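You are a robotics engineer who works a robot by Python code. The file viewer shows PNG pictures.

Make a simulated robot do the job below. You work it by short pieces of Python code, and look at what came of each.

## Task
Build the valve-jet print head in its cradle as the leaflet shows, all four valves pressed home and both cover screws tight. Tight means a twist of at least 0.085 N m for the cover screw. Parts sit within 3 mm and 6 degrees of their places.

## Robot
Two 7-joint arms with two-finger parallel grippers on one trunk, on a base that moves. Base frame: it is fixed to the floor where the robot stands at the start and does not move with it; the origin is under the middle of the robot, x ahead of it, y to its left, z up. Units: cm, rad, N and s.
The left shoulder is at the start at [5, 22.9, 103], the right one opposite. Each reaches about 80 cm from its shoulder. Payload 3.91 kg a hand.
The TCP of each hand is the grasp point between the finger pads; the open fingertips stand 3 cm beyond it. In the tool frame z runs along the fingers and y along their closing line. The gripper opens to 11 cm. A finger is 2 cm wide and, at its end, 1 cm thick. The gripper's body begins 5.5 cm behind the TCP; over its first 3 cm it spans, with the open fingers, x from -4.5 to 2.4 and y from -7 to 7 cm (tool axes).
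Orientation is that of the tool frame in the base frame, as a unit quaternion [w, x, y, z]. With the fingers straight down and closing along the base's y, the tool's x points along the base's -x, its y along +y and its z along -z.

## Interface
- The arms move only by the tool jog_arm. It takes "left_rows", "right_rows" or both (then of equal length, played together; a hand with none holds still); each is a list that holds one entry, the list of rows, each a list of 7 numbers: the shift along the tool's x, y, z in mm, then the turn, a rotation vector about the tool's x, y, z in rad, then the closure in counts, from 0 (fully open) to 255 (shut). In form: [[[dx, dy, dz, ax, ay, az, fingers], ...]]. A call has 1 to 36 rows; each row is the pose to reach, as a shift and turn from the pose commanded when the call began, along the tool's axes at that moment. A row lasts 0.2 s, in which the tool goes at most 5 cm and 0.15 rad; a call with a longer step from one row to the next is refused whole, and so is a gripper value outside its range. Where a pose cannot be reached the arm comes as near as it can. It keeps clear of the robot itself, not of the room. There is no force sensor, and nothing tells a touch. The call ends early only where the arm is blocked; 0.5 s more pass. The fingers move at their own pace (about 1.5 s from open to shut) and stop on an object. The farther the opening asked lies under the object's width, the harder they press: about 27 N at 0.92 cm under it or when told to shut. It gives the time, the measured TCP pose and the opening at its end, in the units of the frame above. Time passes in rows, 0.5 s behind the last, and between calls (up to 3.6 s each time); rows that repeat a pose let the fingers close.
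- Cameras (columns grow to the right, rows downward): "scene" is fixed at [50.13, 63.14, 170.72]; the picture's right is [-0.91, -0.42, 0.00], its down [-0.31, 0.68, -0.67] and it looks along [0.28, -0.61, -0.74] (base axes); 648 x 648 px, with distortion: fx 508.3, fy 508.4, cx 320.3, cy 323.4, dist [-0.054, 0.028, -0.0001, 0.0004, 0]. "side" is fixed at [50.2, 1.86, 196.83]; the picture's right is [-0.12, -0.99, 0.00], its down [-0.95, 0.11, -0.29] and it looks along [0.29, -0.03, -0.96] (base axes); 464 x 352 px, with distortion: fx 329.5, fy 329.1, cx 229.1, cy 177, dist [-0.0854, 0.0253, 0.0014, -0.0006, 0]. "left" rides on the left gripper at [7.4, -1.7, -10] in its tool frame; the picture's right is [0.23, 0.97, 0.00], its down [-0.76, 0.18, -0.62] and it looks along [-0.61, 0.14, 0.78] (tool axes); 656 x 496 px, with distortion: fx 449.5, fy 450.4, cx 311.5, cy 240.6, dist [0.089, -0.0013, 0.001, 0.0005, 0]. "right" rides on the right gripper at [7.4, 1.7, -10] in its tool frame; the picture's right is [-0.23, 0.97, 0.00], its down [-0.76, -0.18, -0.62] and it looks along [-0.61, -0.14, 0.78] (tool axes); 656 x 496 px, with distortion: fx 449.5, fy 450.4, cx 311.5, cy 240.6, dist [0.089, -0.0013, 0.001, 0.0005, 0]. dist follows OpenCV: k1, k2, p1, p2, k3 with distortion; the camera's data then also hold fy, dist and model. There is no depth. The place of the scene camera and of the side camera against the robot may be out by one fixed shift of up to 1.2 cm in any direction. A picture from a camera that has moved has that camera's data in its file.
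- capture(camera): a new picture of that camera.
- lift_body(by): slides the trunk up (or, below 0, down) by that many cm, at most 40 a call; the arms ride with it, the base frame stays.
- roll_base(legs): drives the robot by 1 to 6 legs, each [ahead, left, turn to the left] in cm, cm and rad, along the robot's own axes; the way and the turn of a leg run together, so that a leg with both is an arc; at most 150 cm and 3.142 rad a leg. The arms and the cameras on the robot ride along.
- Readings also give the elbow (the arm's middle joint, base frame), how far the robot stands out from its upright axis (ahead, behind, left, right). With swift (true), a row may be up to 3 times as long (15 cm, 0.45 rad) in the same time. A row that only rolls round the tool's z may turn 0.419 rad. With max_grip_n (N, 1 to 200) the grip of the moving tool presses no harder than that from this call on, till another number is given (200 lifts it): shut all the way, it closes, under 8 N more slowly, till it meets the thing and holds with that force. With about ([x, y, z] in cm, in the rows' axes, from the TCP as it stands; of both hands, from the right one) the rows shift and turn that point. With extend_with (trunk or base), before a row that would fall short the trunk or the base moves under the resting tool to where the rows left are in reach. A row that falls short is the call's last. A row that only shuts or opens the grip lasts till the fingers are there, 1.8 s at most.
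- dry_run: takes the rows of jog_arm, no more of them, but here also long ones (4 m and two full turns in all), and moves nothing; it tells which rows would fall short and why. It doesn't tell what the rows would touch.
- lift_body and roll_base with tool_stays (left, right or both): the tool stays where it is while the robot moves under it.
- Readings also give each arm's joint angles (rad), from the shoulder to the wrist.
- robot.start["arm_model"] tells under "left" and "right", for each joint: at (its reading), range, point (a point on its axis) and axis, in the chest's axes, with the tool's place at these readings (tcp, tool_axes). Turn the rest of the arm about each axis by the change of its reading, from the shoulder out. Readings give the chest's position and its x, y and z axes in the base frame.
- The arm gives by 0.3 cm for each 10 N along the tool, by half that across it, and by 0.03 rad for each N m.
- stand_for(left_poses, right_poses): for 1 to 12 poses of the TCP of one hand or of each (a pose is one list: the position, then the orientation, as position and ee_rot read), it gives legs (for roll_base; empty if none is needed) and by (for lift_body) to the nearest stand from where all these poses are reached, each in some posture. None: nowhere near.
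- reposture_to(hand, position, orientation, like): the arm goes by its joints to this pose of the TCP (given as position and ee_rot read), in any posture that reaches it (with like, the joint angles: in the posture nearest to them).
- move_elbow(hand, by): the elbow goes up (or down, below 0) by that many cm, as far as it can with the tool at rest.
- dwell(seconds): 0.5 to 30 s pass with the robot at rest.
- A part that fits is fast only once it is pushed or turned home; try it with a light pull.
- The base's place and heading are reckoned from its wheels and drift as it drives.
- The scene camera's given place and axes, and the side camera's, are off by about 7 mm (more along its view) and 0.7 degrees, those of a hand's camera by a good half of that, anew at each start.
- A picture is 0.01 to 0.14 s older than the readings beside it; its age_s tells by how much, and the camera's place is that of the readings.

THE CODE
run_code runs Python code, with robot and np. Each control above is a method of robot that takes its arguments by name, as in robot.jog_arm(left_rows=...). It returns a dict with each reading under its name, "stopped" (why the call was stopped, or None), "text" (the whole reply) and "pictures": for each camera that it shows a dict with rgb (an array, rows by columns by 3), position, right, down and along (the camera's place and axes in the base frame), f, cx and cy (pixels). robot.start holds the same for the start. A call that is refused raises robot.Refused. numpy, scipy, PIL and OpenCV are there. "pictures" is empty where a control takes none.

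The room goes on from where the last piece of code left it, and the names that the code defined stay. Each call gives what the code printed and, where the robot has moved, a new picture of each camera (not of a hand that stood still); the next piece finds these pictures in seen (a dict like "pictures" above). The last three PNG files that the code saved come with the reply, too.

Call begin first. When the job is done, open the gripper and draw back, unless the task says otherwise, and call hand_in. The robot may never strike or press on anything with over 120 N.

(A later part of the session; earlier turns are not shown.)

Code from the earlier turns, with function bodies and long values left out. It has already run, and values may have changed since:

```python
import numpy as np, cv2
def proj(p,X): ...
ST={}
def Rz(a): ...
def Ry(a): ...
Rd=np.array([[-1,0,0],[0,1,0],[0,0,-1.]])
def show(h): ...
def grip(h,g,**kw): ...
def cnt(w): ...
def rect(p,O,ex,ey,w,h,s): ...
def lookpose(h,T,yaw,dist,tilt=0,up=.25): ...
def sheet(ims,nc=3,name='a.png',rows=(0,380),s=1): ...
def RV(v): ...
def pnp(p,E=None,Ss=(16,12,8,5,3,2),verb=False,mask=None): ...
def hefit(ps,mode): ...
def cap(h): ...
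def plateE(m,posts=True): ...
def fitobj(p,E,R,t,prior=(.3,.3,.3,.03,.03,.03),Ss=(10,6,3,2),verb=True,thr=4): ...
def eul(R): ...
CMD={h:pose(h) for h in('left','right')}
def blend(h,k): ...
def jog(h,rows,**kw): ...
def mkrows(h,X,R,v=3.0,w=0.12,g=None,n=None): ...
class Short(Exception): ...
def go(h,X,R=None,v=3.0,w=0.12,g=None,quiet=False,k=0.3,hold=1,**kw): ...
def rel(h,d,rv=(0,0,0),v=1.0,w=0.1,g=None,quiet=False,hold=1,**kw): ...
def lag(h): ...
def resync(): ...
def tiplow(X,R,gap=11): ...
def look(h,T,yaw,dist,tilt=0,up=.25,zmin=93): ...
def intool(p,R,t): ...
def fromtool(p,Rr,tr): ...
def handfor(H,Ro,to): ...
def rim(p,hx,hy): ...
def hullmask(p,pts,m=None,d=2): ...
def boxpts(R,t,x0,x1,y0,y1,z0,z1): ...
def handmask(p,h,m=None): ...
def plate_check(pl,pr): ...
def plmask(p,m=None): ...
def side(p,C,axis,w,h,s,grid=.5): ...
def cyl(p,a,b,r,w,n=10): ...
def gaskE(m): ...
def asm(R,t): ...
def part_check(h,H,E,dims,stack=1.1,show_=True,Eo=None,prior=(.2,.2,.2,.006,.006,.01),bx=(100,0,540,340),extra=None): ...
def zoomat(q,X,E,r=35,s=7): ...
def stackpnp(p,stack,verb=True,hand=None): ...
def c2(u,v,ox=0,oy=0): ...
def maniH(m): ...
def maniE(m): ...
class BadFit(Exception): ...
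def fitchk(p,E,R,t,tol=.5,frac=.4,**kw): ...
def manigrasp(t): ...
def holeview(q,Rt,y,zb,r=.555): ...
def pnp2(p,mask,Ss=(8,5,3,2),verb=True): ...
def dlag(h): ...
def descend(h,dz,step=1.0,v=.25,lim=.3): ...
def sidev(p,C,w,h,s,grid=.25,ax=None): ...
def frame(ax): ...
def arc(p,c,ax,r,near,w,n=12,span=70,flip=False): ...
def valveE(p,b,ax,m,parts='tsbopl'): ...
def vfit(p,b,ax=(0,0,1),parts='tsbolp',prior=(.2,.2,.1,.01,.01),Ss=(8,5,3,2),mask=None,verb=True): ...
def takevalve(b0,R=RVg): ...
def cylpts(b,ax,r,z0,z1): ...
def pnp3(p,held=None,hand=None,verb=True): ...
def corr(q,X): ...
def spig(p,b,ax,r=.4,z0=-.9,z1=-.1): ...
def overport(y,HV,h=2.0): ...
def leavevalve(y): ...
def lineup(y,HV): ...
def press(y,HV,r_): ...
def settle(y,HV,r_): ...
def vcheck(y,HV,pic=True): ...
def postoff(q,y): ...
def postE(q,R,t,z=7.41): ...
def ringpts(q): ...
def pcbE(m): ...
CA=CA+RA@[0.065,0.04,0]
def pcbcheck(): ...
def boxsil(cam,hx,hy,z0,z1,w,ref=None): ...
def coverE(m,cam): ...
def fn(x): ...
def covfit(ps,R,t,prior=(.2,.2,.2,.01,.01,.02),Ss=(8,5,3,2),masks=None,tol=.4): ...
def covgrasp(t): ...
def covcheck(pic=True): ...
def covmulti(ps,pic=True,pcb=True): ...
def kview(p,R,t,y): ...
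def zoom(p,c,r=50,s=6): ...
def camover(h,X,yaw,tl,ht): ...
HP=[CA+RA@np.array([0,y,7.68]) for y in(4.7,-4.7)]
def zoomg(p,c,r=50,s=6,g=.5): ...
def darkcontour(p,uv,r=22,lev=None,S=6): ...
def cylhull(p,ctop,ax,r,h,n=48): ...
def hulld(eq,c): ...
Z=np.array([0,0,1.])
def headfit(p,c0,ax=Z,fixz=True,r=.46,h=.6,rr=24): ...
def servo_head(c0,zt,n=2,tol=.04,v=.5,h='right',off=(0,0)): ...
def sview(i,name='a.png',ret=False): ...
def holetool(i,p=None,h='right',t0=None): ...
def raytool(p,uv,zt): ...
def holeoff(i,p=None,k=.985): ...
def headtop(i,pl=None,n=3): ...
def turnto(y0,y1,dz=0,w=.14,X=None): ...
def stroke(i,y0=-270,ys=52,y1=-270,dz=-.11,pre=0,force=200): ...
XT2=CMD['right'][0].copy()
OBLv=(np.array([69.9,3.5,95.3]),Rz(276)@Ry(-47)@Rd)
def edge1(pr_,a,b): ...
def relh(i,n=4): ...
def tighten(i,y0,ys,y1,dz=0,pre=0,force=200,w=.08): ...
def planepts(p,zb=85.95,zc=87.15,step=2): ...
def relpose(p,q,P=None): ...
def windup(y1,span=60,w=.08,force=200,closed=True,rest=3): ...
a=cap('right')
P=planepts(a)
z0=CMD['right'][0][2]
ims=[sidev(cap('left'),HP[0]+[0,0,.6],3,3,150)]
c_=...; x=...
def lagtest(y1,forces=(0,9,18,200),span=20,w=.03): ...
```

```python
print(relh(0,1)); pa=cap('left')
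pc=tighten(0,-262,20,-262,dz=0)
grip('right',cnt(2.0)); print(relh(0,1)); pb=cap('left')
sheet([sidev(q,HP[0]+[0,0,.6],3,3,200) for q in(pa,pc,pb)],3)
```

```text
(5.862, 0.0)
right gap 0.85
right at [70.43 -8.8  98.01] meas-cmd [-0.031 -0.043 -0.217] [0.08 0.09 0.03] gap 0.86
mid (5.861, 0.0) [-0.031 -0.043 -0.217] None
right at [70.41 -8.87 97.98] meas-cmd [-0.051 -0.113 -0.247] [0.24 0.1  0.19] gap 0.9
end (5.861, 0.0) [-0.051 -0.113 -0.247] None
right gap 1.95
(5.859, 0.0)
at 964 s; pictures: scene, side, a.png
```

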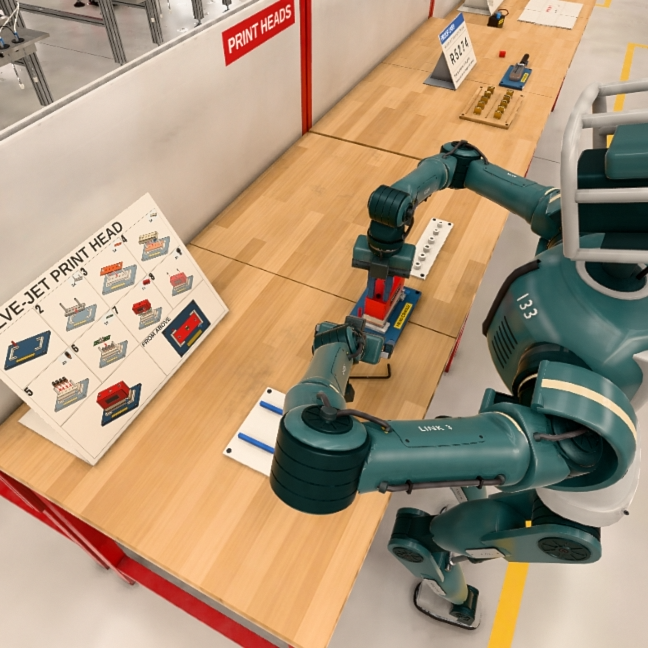

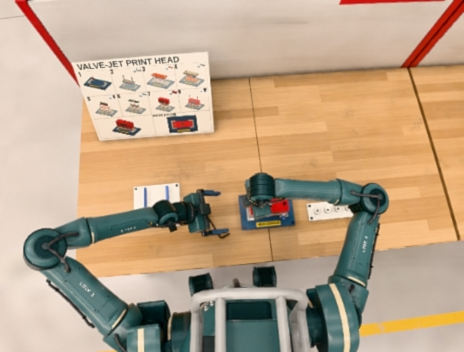

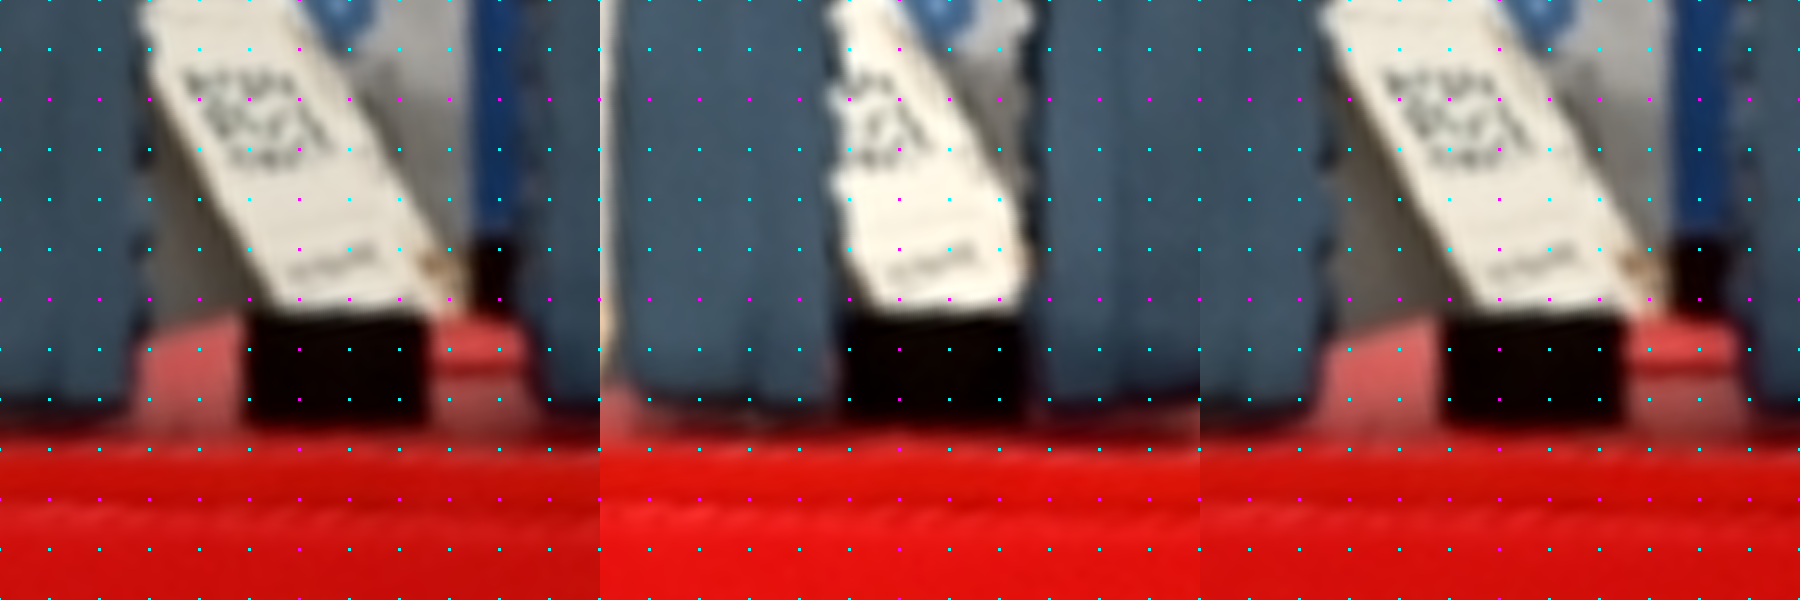

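```python
XT1=CMD['right'][0].copy()
grip('right',cnt(2.4))
rel('right',[0,0,2.5],v=.6)
turnto(-262,0)
go('right',XT2+[0,0,2.3],Rz(0)@Rd,v=1.5,k=0)
OBLw=(np.array([70.0,-1.0,95.6]),Rz(276)@Ry(-47)@Rd)
go('left',*OBLw,v=1)
go('right',XT2+[0,0,.9],Rz(0)@Rd,v=.5,k=0)
t,p=holeoff(1)
pl,pr=sview(1)
```

```text
right gap 2.36
right at [ 70.53  -8.69 100.68] meas-cmd [ 0.069  0.067 -0.047] [ 0.41 -0.05  0.19] gap 2.36
right [ 70.21 -18.19 100.54] rot [ 0.229  0.    -0.115] gap 2.36 q [ 1.395  0.85  -1.15   2.119 -1.517  1.874 -1.876] el [59.84, -44.94, 110.18]
left [70.05 -1.02 95.7 ] rot [ -0.101 -46.702 -84.042] gap 10.99 q [ 2.096  0.485 -2.332  2.133 -0.969  0.127  2.681] el [62.3, 36.16, 126.47]
right [ 70.18 -18.24  98.91] rot [ 0.114  0.115 -0.229] gap 2.36 q [ 1.44   0.873 -1.239  2.128 -1.517  1.81  -1.883] el [59.22, -45.15, 110.81]
n [104] of [148] med res 0.16
hole in tool [0.078 0.079 4.018]
at 978 s; pictures: scene, right, left, side, a.png
```

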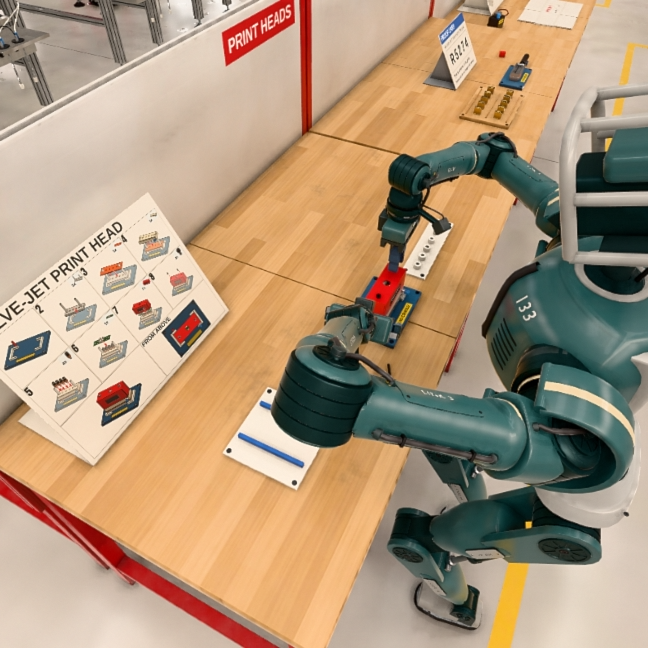

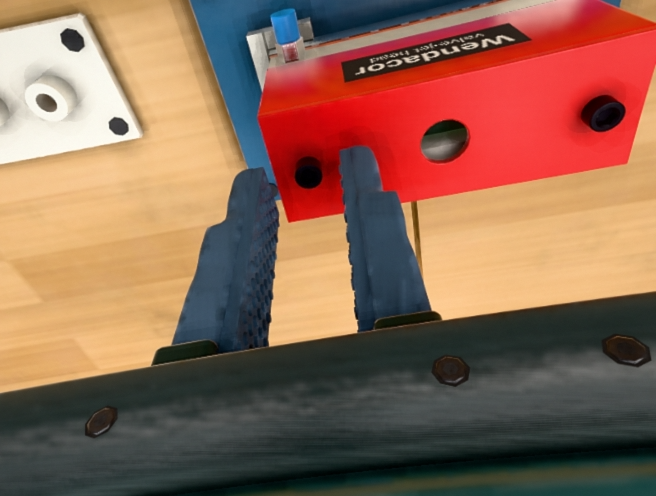

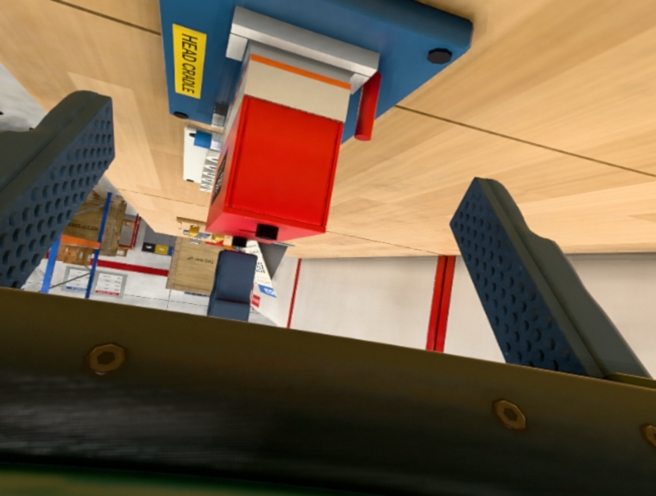

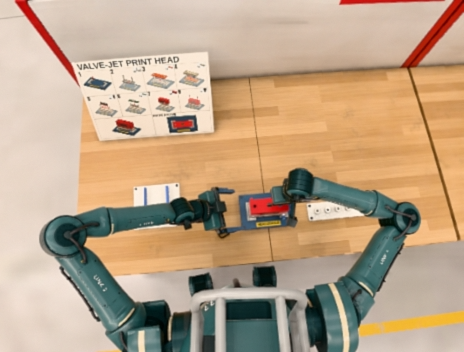

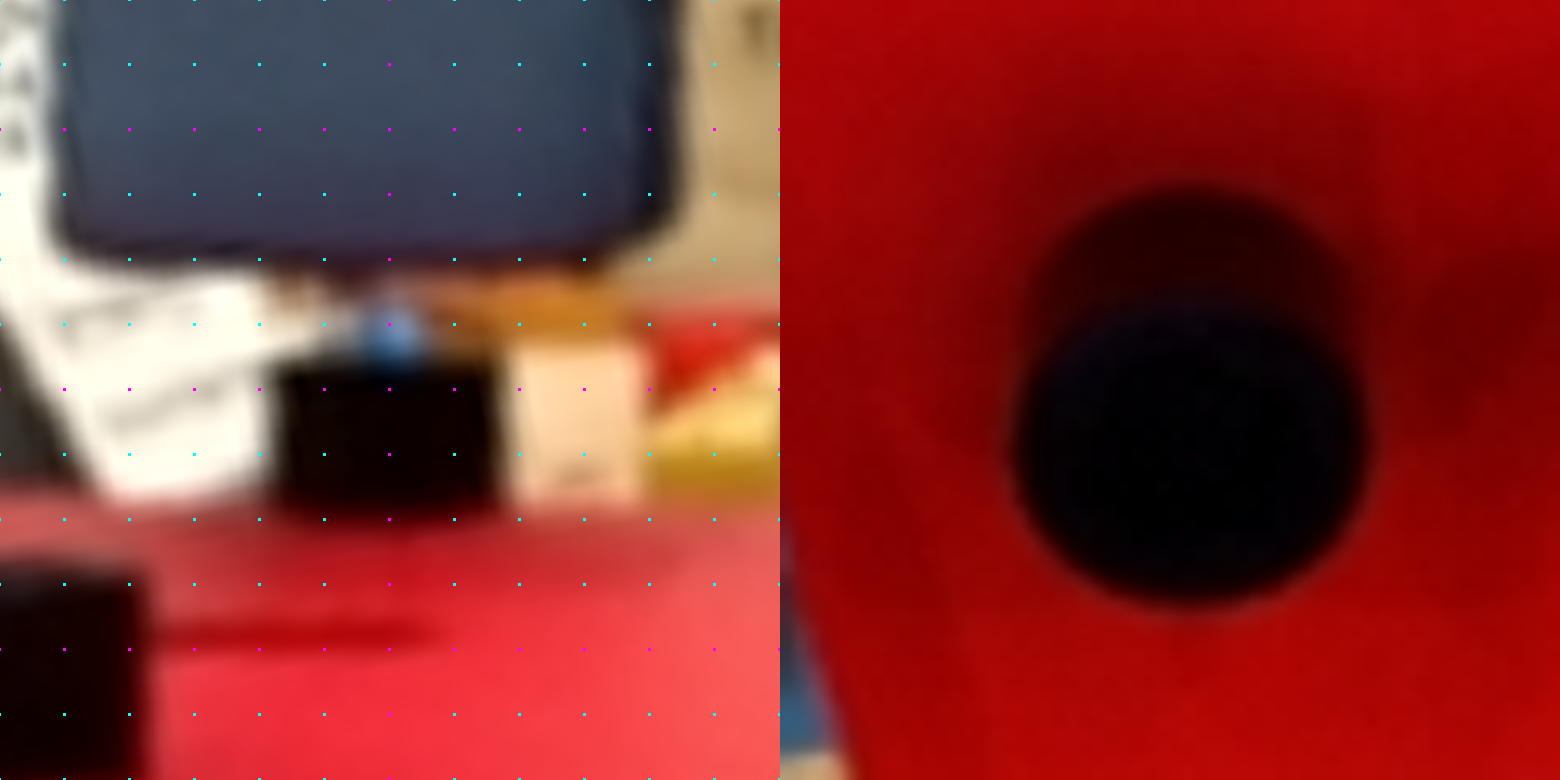

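```python
rel('right',[-.09,.04,-.88],v=.3); print(CMD['right'][0])
turnto(0,-86)
def relh2(q=None):
    q=q or cap('left'); C=HP[1]+[0,0,.6]; v=q['position']-C; e1=np.cross(Z,v); e1/=np.linalg.norm(e1)
    A=rect(q,C,e1,Z,3,3,100).astype(float); g=A[:,138:162].mean(2).mean(1)
    j=np.argmax(g[110:]<25)+110
    yt=edge1(g,j-20,j+12)
    k=rect(q,HP[0]+[0,1.3,-4.8],e1,Z,3,3,100).astype(float)[:,90:210,1].mean(1); j=np.argmax(k>110)
    return round(yt/100,3),round(edge1(k,j-22,j+22)/100,3),round((yt-edge1(k,j-22,j+22)*.62)/100,3)
pa=cap('left'); print(relh2(pa))
turnto(-86,52); grip('right',255,max_grip_n=200)
turnto(52,-86,-.03,w=.08); pb=cap('left'); print(relh2(pb))
turnto(-86,-266,0,w=.08); pc=cap('left'); print(relh2(pc)); show('right')
sheet([sidev(q,HP[1]+[0,0,.6],3,3,200) for q in(pa,pb,pc)],3)
```

```text
right at [ 70.15 -18.24  98.09] meas-cmd [-0.031 -0.148 -0.171] [ 0.11 -0.   -0.11] gap 2.36
[ 70.181 -18.092  98.261]
(np.float64(1.363), np.float64(1.49), np.float64(0.439))
right gap 0.89
(np.float64(1.394), np.float64(1.494), np.float64(0.468))
(np.float64(1.536), np.float64(1.611), np.float64(0.537))
right [ 70.25 -18.15  97.9 ] rot [ 0.319 -0.173 93.81 ] gap 0.88 q [ 1.484  0.888 -1.326  2.133 -1.517  1.747  2.752] el [59.14, -45.43, 111.28]
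at 1002 s; pictures: scene, right, side, a.png
```

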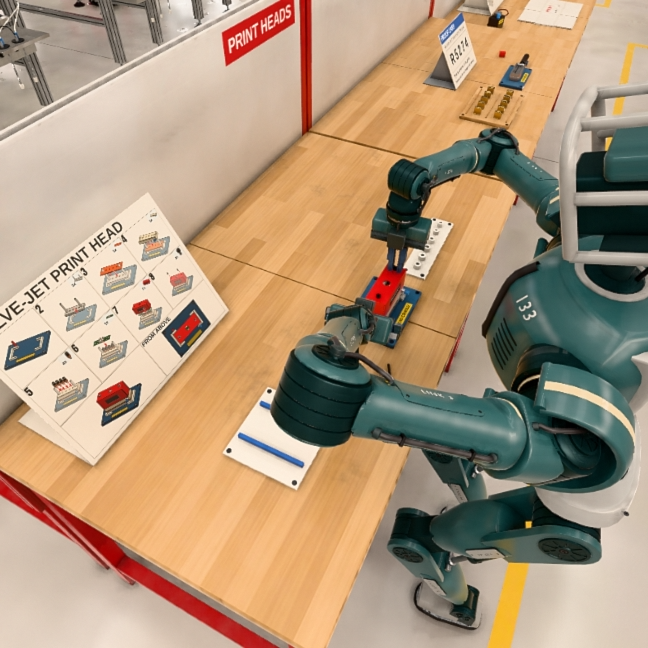

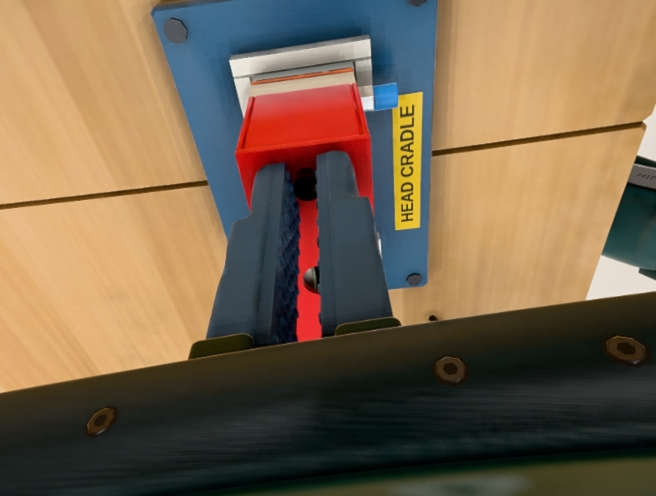

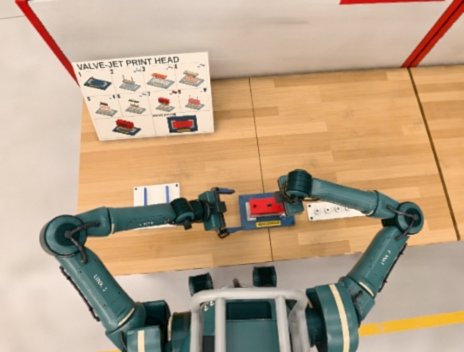

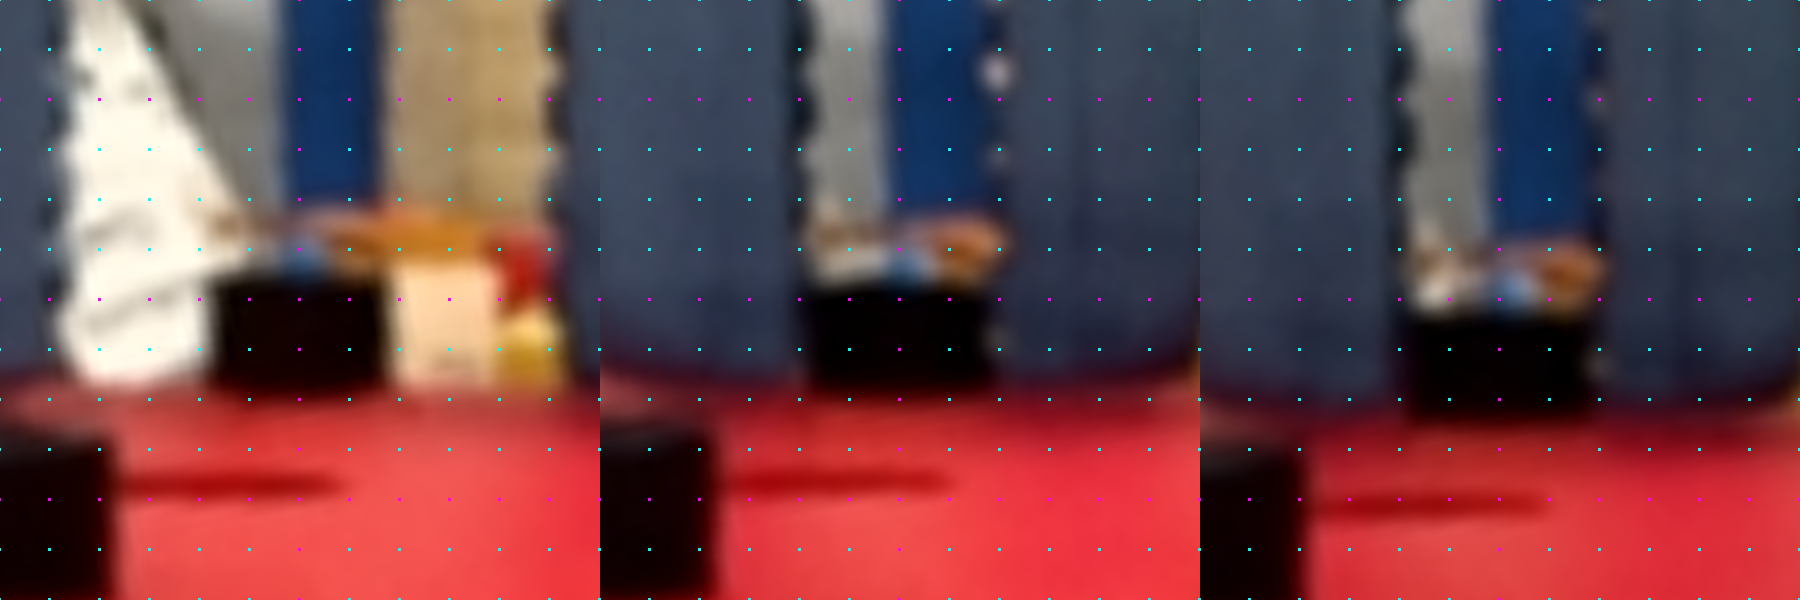

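```python
def h2(q=None):
    q=q or cap('left'); r=dict(pa); r['rgb']=q['rgb']; a=relh2(r); return round(float(a[0]-a[1]),3),r
print([h2(q)[0] for q in(pa,pb,pc)])
ims=[]
for k in range(2):
    grip('right',cnt(2.0)); turnto(-266,52); grip('right',255,max_grip_n=200)
    turnto(52,-86,0,w=.08); v,r=h2(); print(v); ims.append(sidev(r,HP[1]+[0,0,.6],3,3,150))
    turnto(-86,-266,0,w=.08); v,r=h2(); print(v,ST['right_finger_gap']); ims.append(sidev(r,HP[1]+[0,0,.6],3,3,150))
sheet(ims,4)
```

```text
[-0.127, -0.112, -0.066]
right gap 2.0
right gap 0.79
-0.057
-0.05 0.88
right gap 1.98
right gap 0.84
-0.058
-0.058 0.89
at 1054 s; pictures: scene, side, a.png
```

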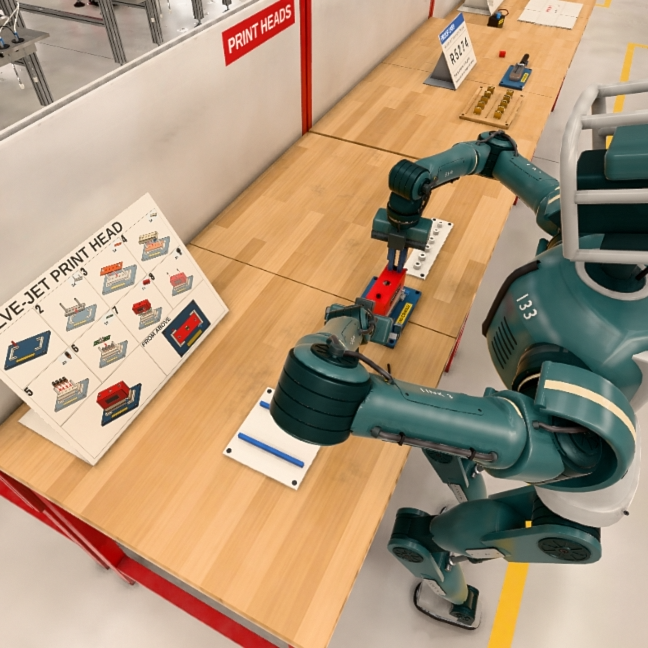

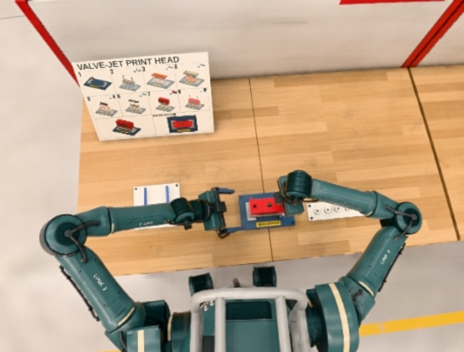

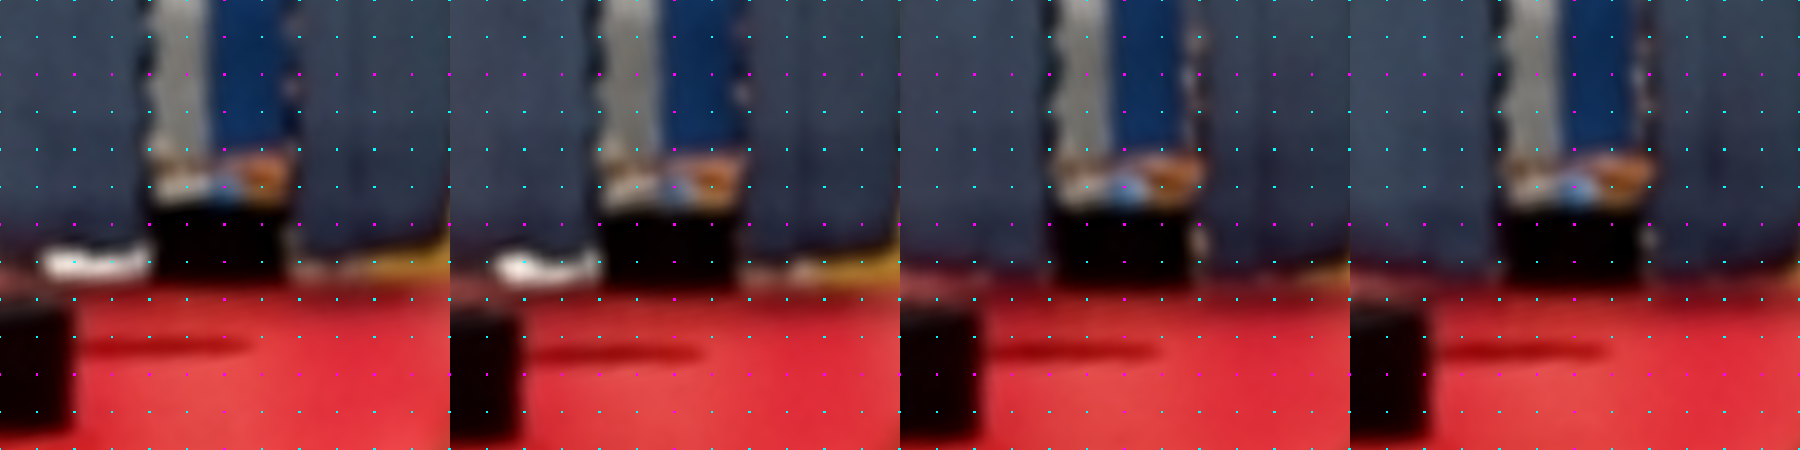

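```python
grip('right',cnt(1.8))
import io,contextlib
with contextlib.redirect_stdout(io.StringIO()):
    o=lagtest(-266,(0,200,0,200,0,200,200))
print(o); print(h2()[0])
```

```text
right gap 1.77
[(0, np.float64(-0.115), 0.03), (200, np.float64(0.351), 0.02), (0, np.float64(-0.073), 0.04), (200, np.float64(0.142), 0.03), (0, np.float64(-0.126), 0.02), (200, np.float64(0.393), 0.05), (200, np.float64(0.185), 0.04)]
-0.047
at 1096 s; pictures: scene, right, side
```

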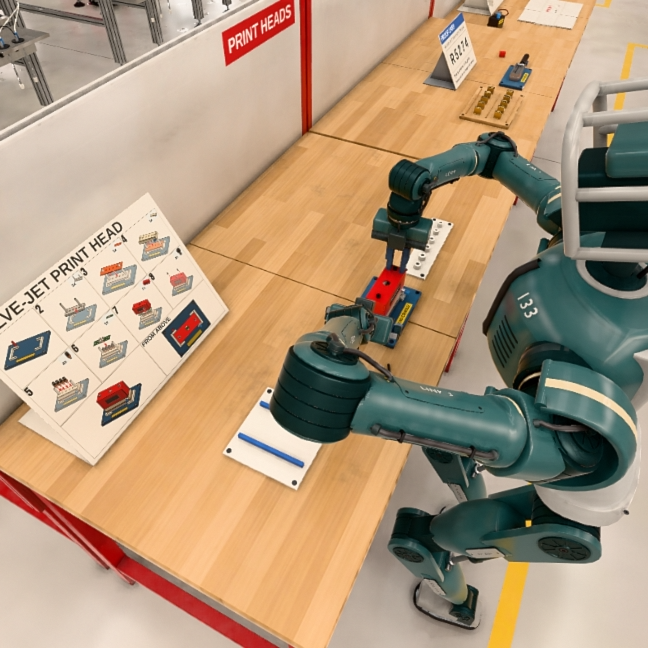

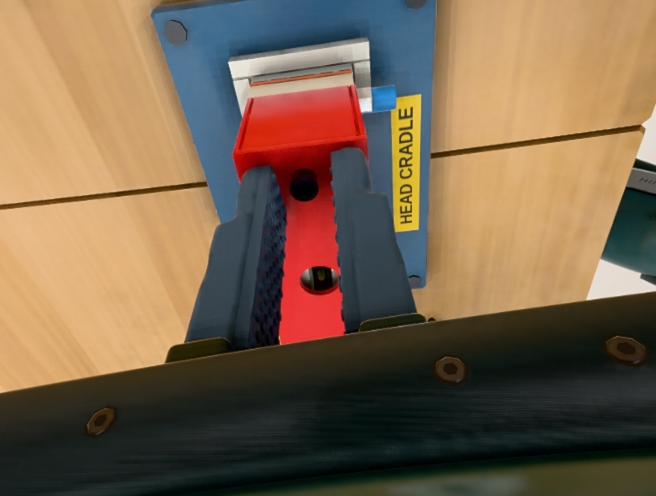

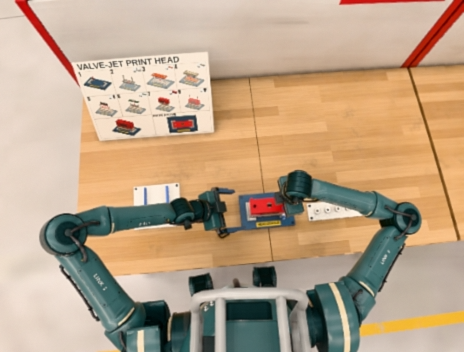

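```python
grip('right',cnt(2.4))
rel('right',[0,0,2.5],v=.6)
go('left',*OBLv,v=1)
turnto(-266,-82)
go('right',XT1+[0,0,2.3],Rz(-82)@Rd,v=1.5,k=0)
go('right',XT1+[0,0,.12],Rz(-82)@Rd,v=.5,k=0)
pl,pr=sview(0)
```

```text
right gap 2.42
right at [ 70.07 -18.09 100.58] meas-cmd [-0.111  0.002 -0.151] [-0.08  0.08  0.05] gap 2.42
left [69.81  3.38 95.23] rot [  0.116 -46.71  -84.136] gap 10.99 q [ 2.061  0.693 -2.311  2.18  -0.998  0.248  2.571] el [59.87, 41.66, 123.69]
right [ 70.53  -8.79 100.38] rot [  0.15   -0.173 -81.973] gap 2.42 q [ 1.45   0.539 -1.222  2.009 -1.546  1.876 -0.248] el [65.59, -36.71, 110.34]
right [70.55 -8.9  98.18] rot [  0.15   -0.173 -81.887] gap 2.42 q [ 1.433  0.559 -1.278  2.025 -1.581  1.82  -0.257] el [65.32, -37.59, 109.63]
at 1108 s; pictures: scene, right, left, side, a.png
```

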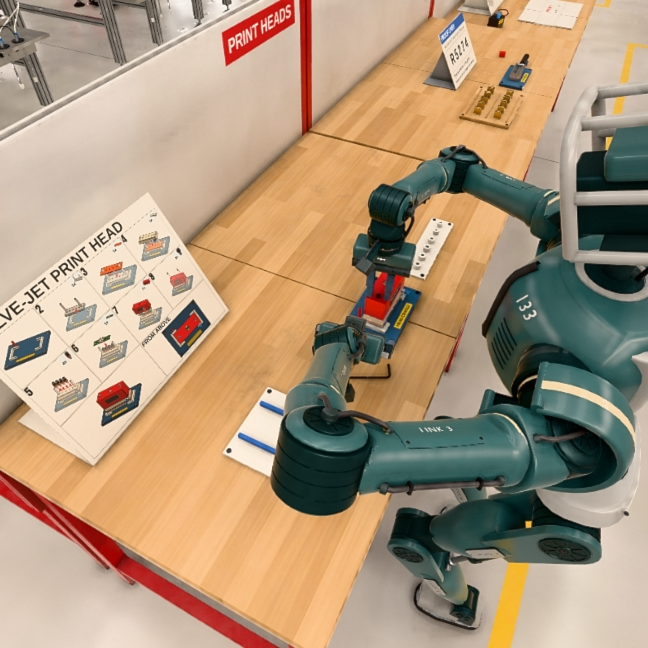

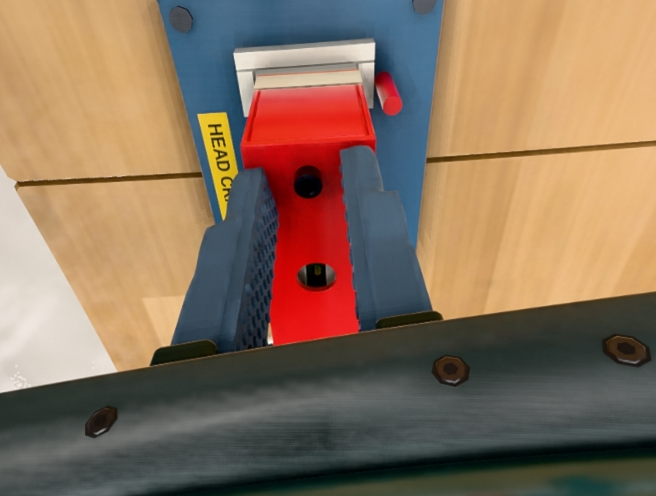

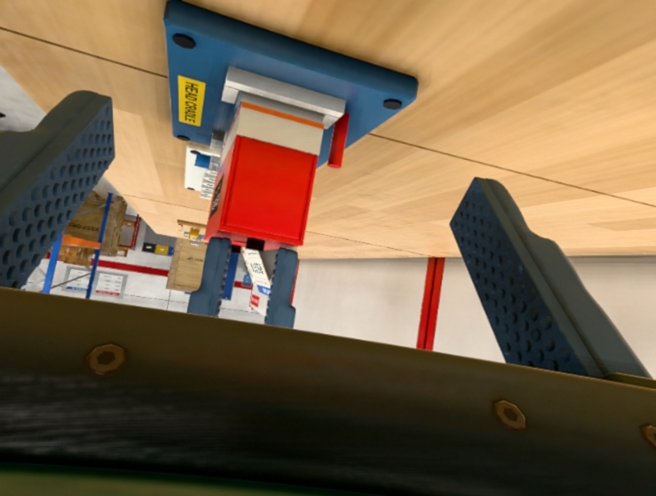

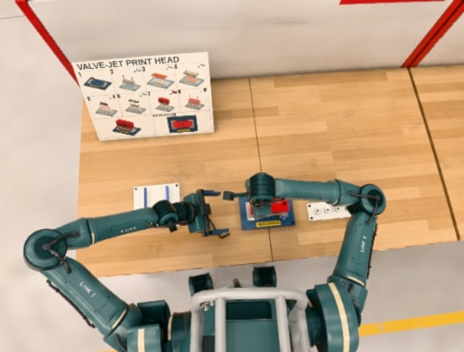

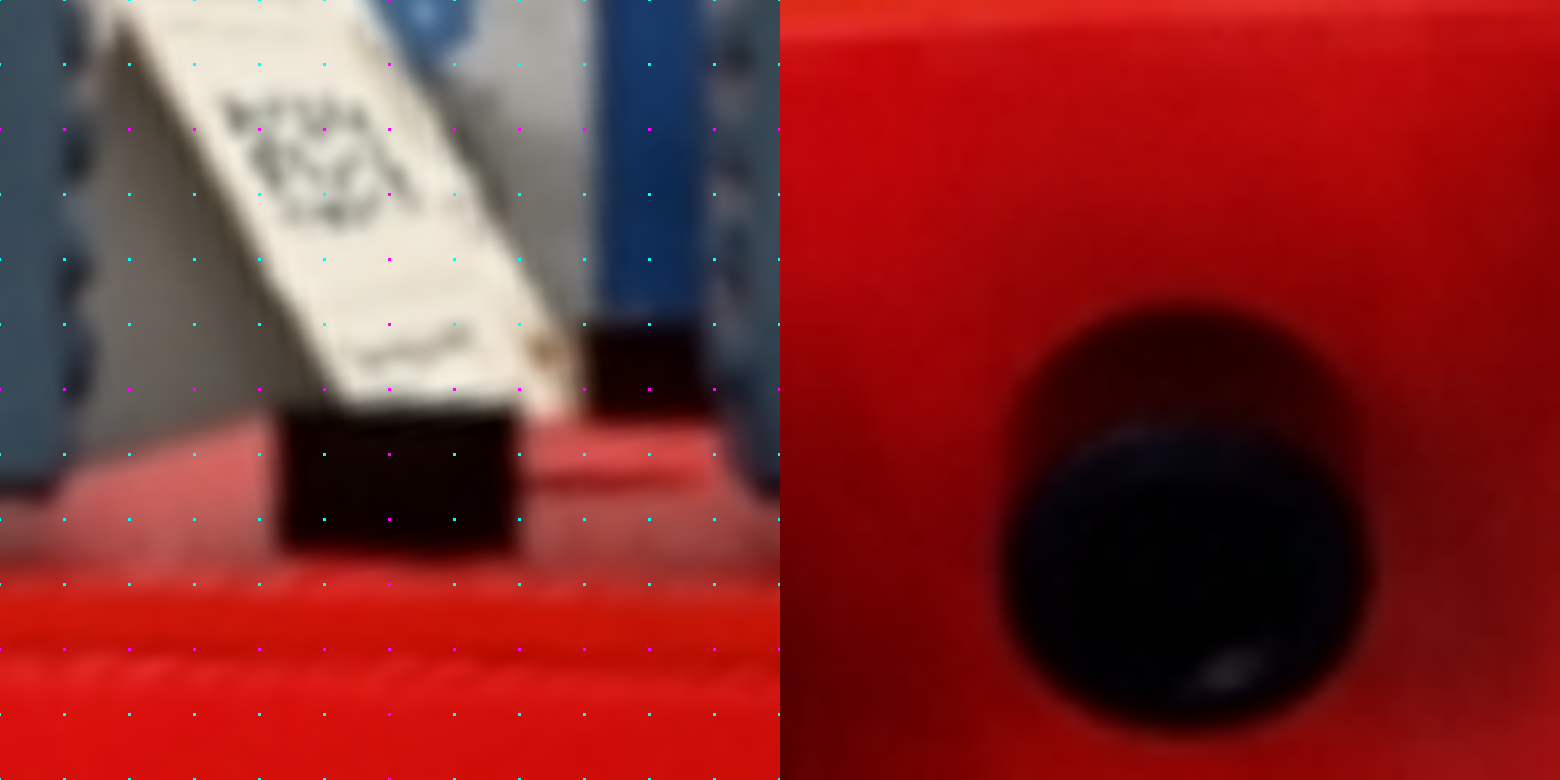

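```python
rel('right',[0,0,-.11],v=.1,quiet=True); print(relh(0,1))
grip('right',255,max_grip_n=200)
turnto(-82,-262,0,w=.08); print(relh(0,1))
grip('right',cnt(1.8))
with contextlib.redirect_stdout(io.StringIO()):
    o=lagtest(-262,(0,200,0,200,200))
print(o); print(relh(0,1))
pl,pr=sview(0)
```

```text
(5.861, 0.0)
right gap 0.86
(5.863, 0.0)
right gap 1.79
[(0, np.float64(0.077), 0.04), (200, np.float64(0.384), 0.04), (0, np.float64(0.048), 0.02), (200, np.float64(0.375), 0.05), (200, np.float64(0.607), 0.04)]
(5.86, 0.0)
at 1150 s; pictures: scene, right, side, a.png
```

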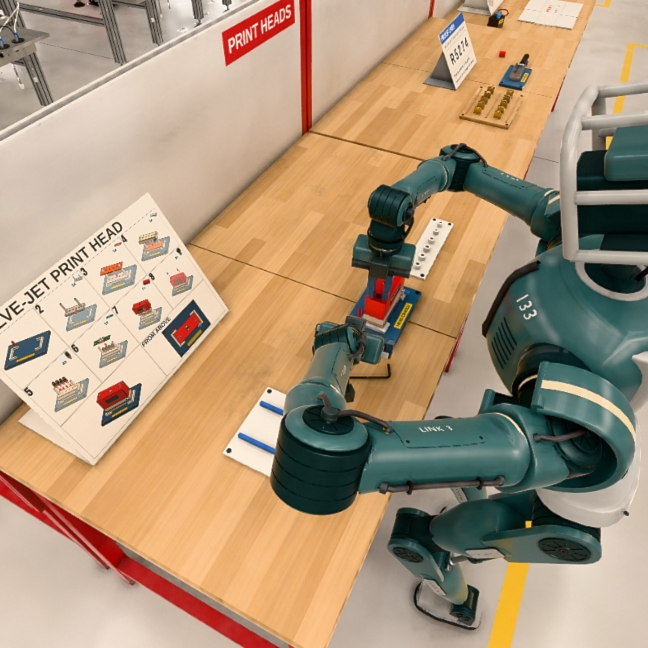

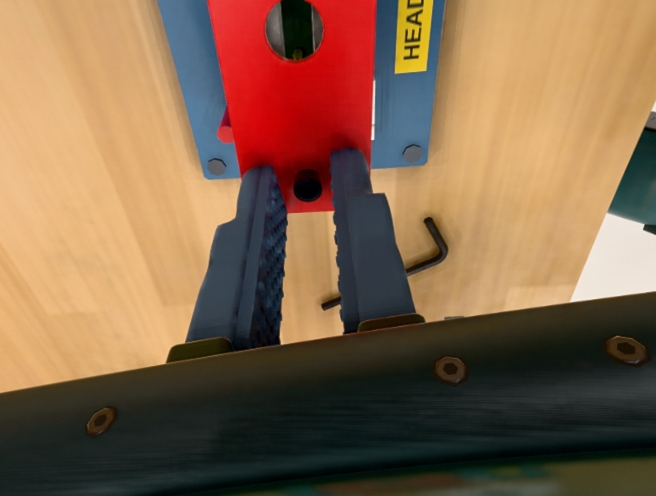

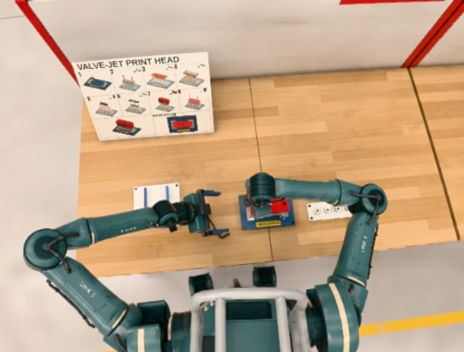

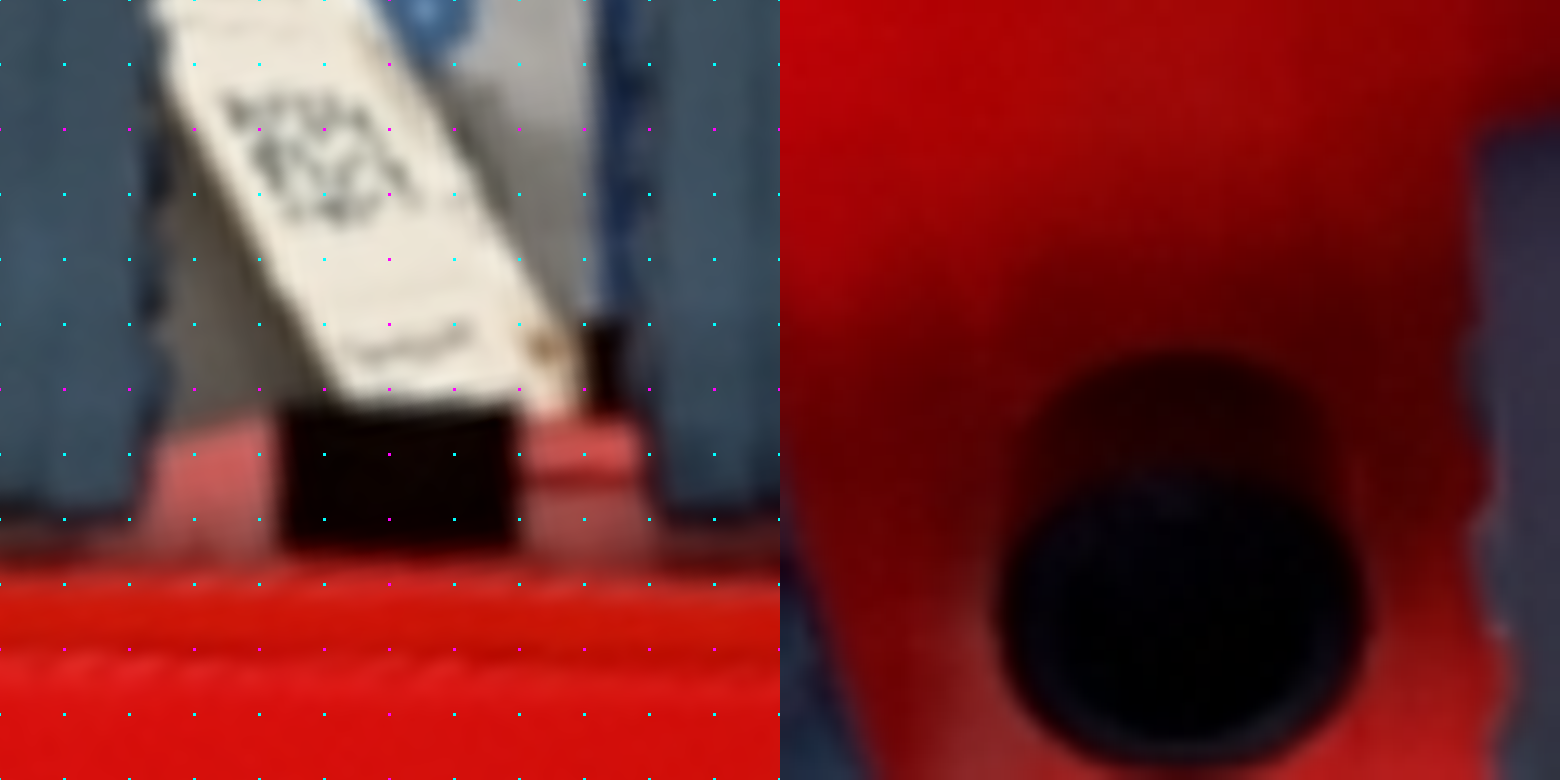

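```python
grip('right',cnt(2.6))
rel('right',[0,0,6],v=.8)
go('left',[72,12,104],Rz(255)@Ry(-22)@Rd,v=2)
grip('right',0)
FV=[]
T=CA+[0,0,4.2]
for yaw,tl,dist in[(-262,5,25),(-180,15,25),(-90,0,25),(0,12,25)]:
    X,R=lookpose('right',T,yaw,dist,tl,up=.25); print(X,tiplow(X,R,11))
    assert tiplow(X,R,11)>98
    go('right',X,R,v=2.5); FV.append(cap('right'))
sheet([zoom(p,proj(p,T),170,3).crop((0,150,1020,870)) for p in FV],2,s=.95)
```

```text
right gap 2.57
right at [ 70.41  -8.8  104.17] meas-cmd [-0.051 -0.043 -0.067] [ 0.08  0.09 -0.3 ] gap 2.57
left [ 72.02  12.06 103.99] rot [   0.116  -22.108 -105.419] gap 10.99 q [ 2.255  0.752 -2.126  1.951 -0.82   1.112  2.206] el [56.42, 42.83, 127.11]
right gap 11.0
[ 70.278 -17.368 103.985] 100.90940804275839
right [ 70.22 -17.48 104.01] rot [ 0.216 -5.135 97.867] gap 11.0 q [ 1.717  0.902 -1.396  2.08  -1.302  1.702  2.656] el [58.46, -45.58, 116.24]
[ 76.331 -14.031 103.12 ] 99.96321884314044
right [ 76.25 -13.96 102.99] rot [  -0.118  -14.818 -179.985] gap 11.0 q [ 1.737  0.602 -1.541  1.62  -1.197  1.815  1.075] el [64.21, -38.65, 117.62]
[ 70.944 -10.624 104.278] 101.27755623111275
right [ 70.84 -10.67 104.1 ] rot [  0.243  -0.081 -90.   ] gap 11.0 q [ 1.742  0.632 -1.435  1.991 -1.351  1.728 -0.18 ] el [63.61, -39.26, 118.15]
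[ 64.956 -12.817 103.418] 100.27531980490758
right [ 65.07 -12.89 103.3 ] rot [  0.092 -11.934   0.221] gap 11.0 q [ 1.689  0.754 -1.332  2.37  -1.489  1.738 -1.522] el [61.63, -42.64, 116.6]
at 1168 s; pictures: scene, right, left, side, a.png
```

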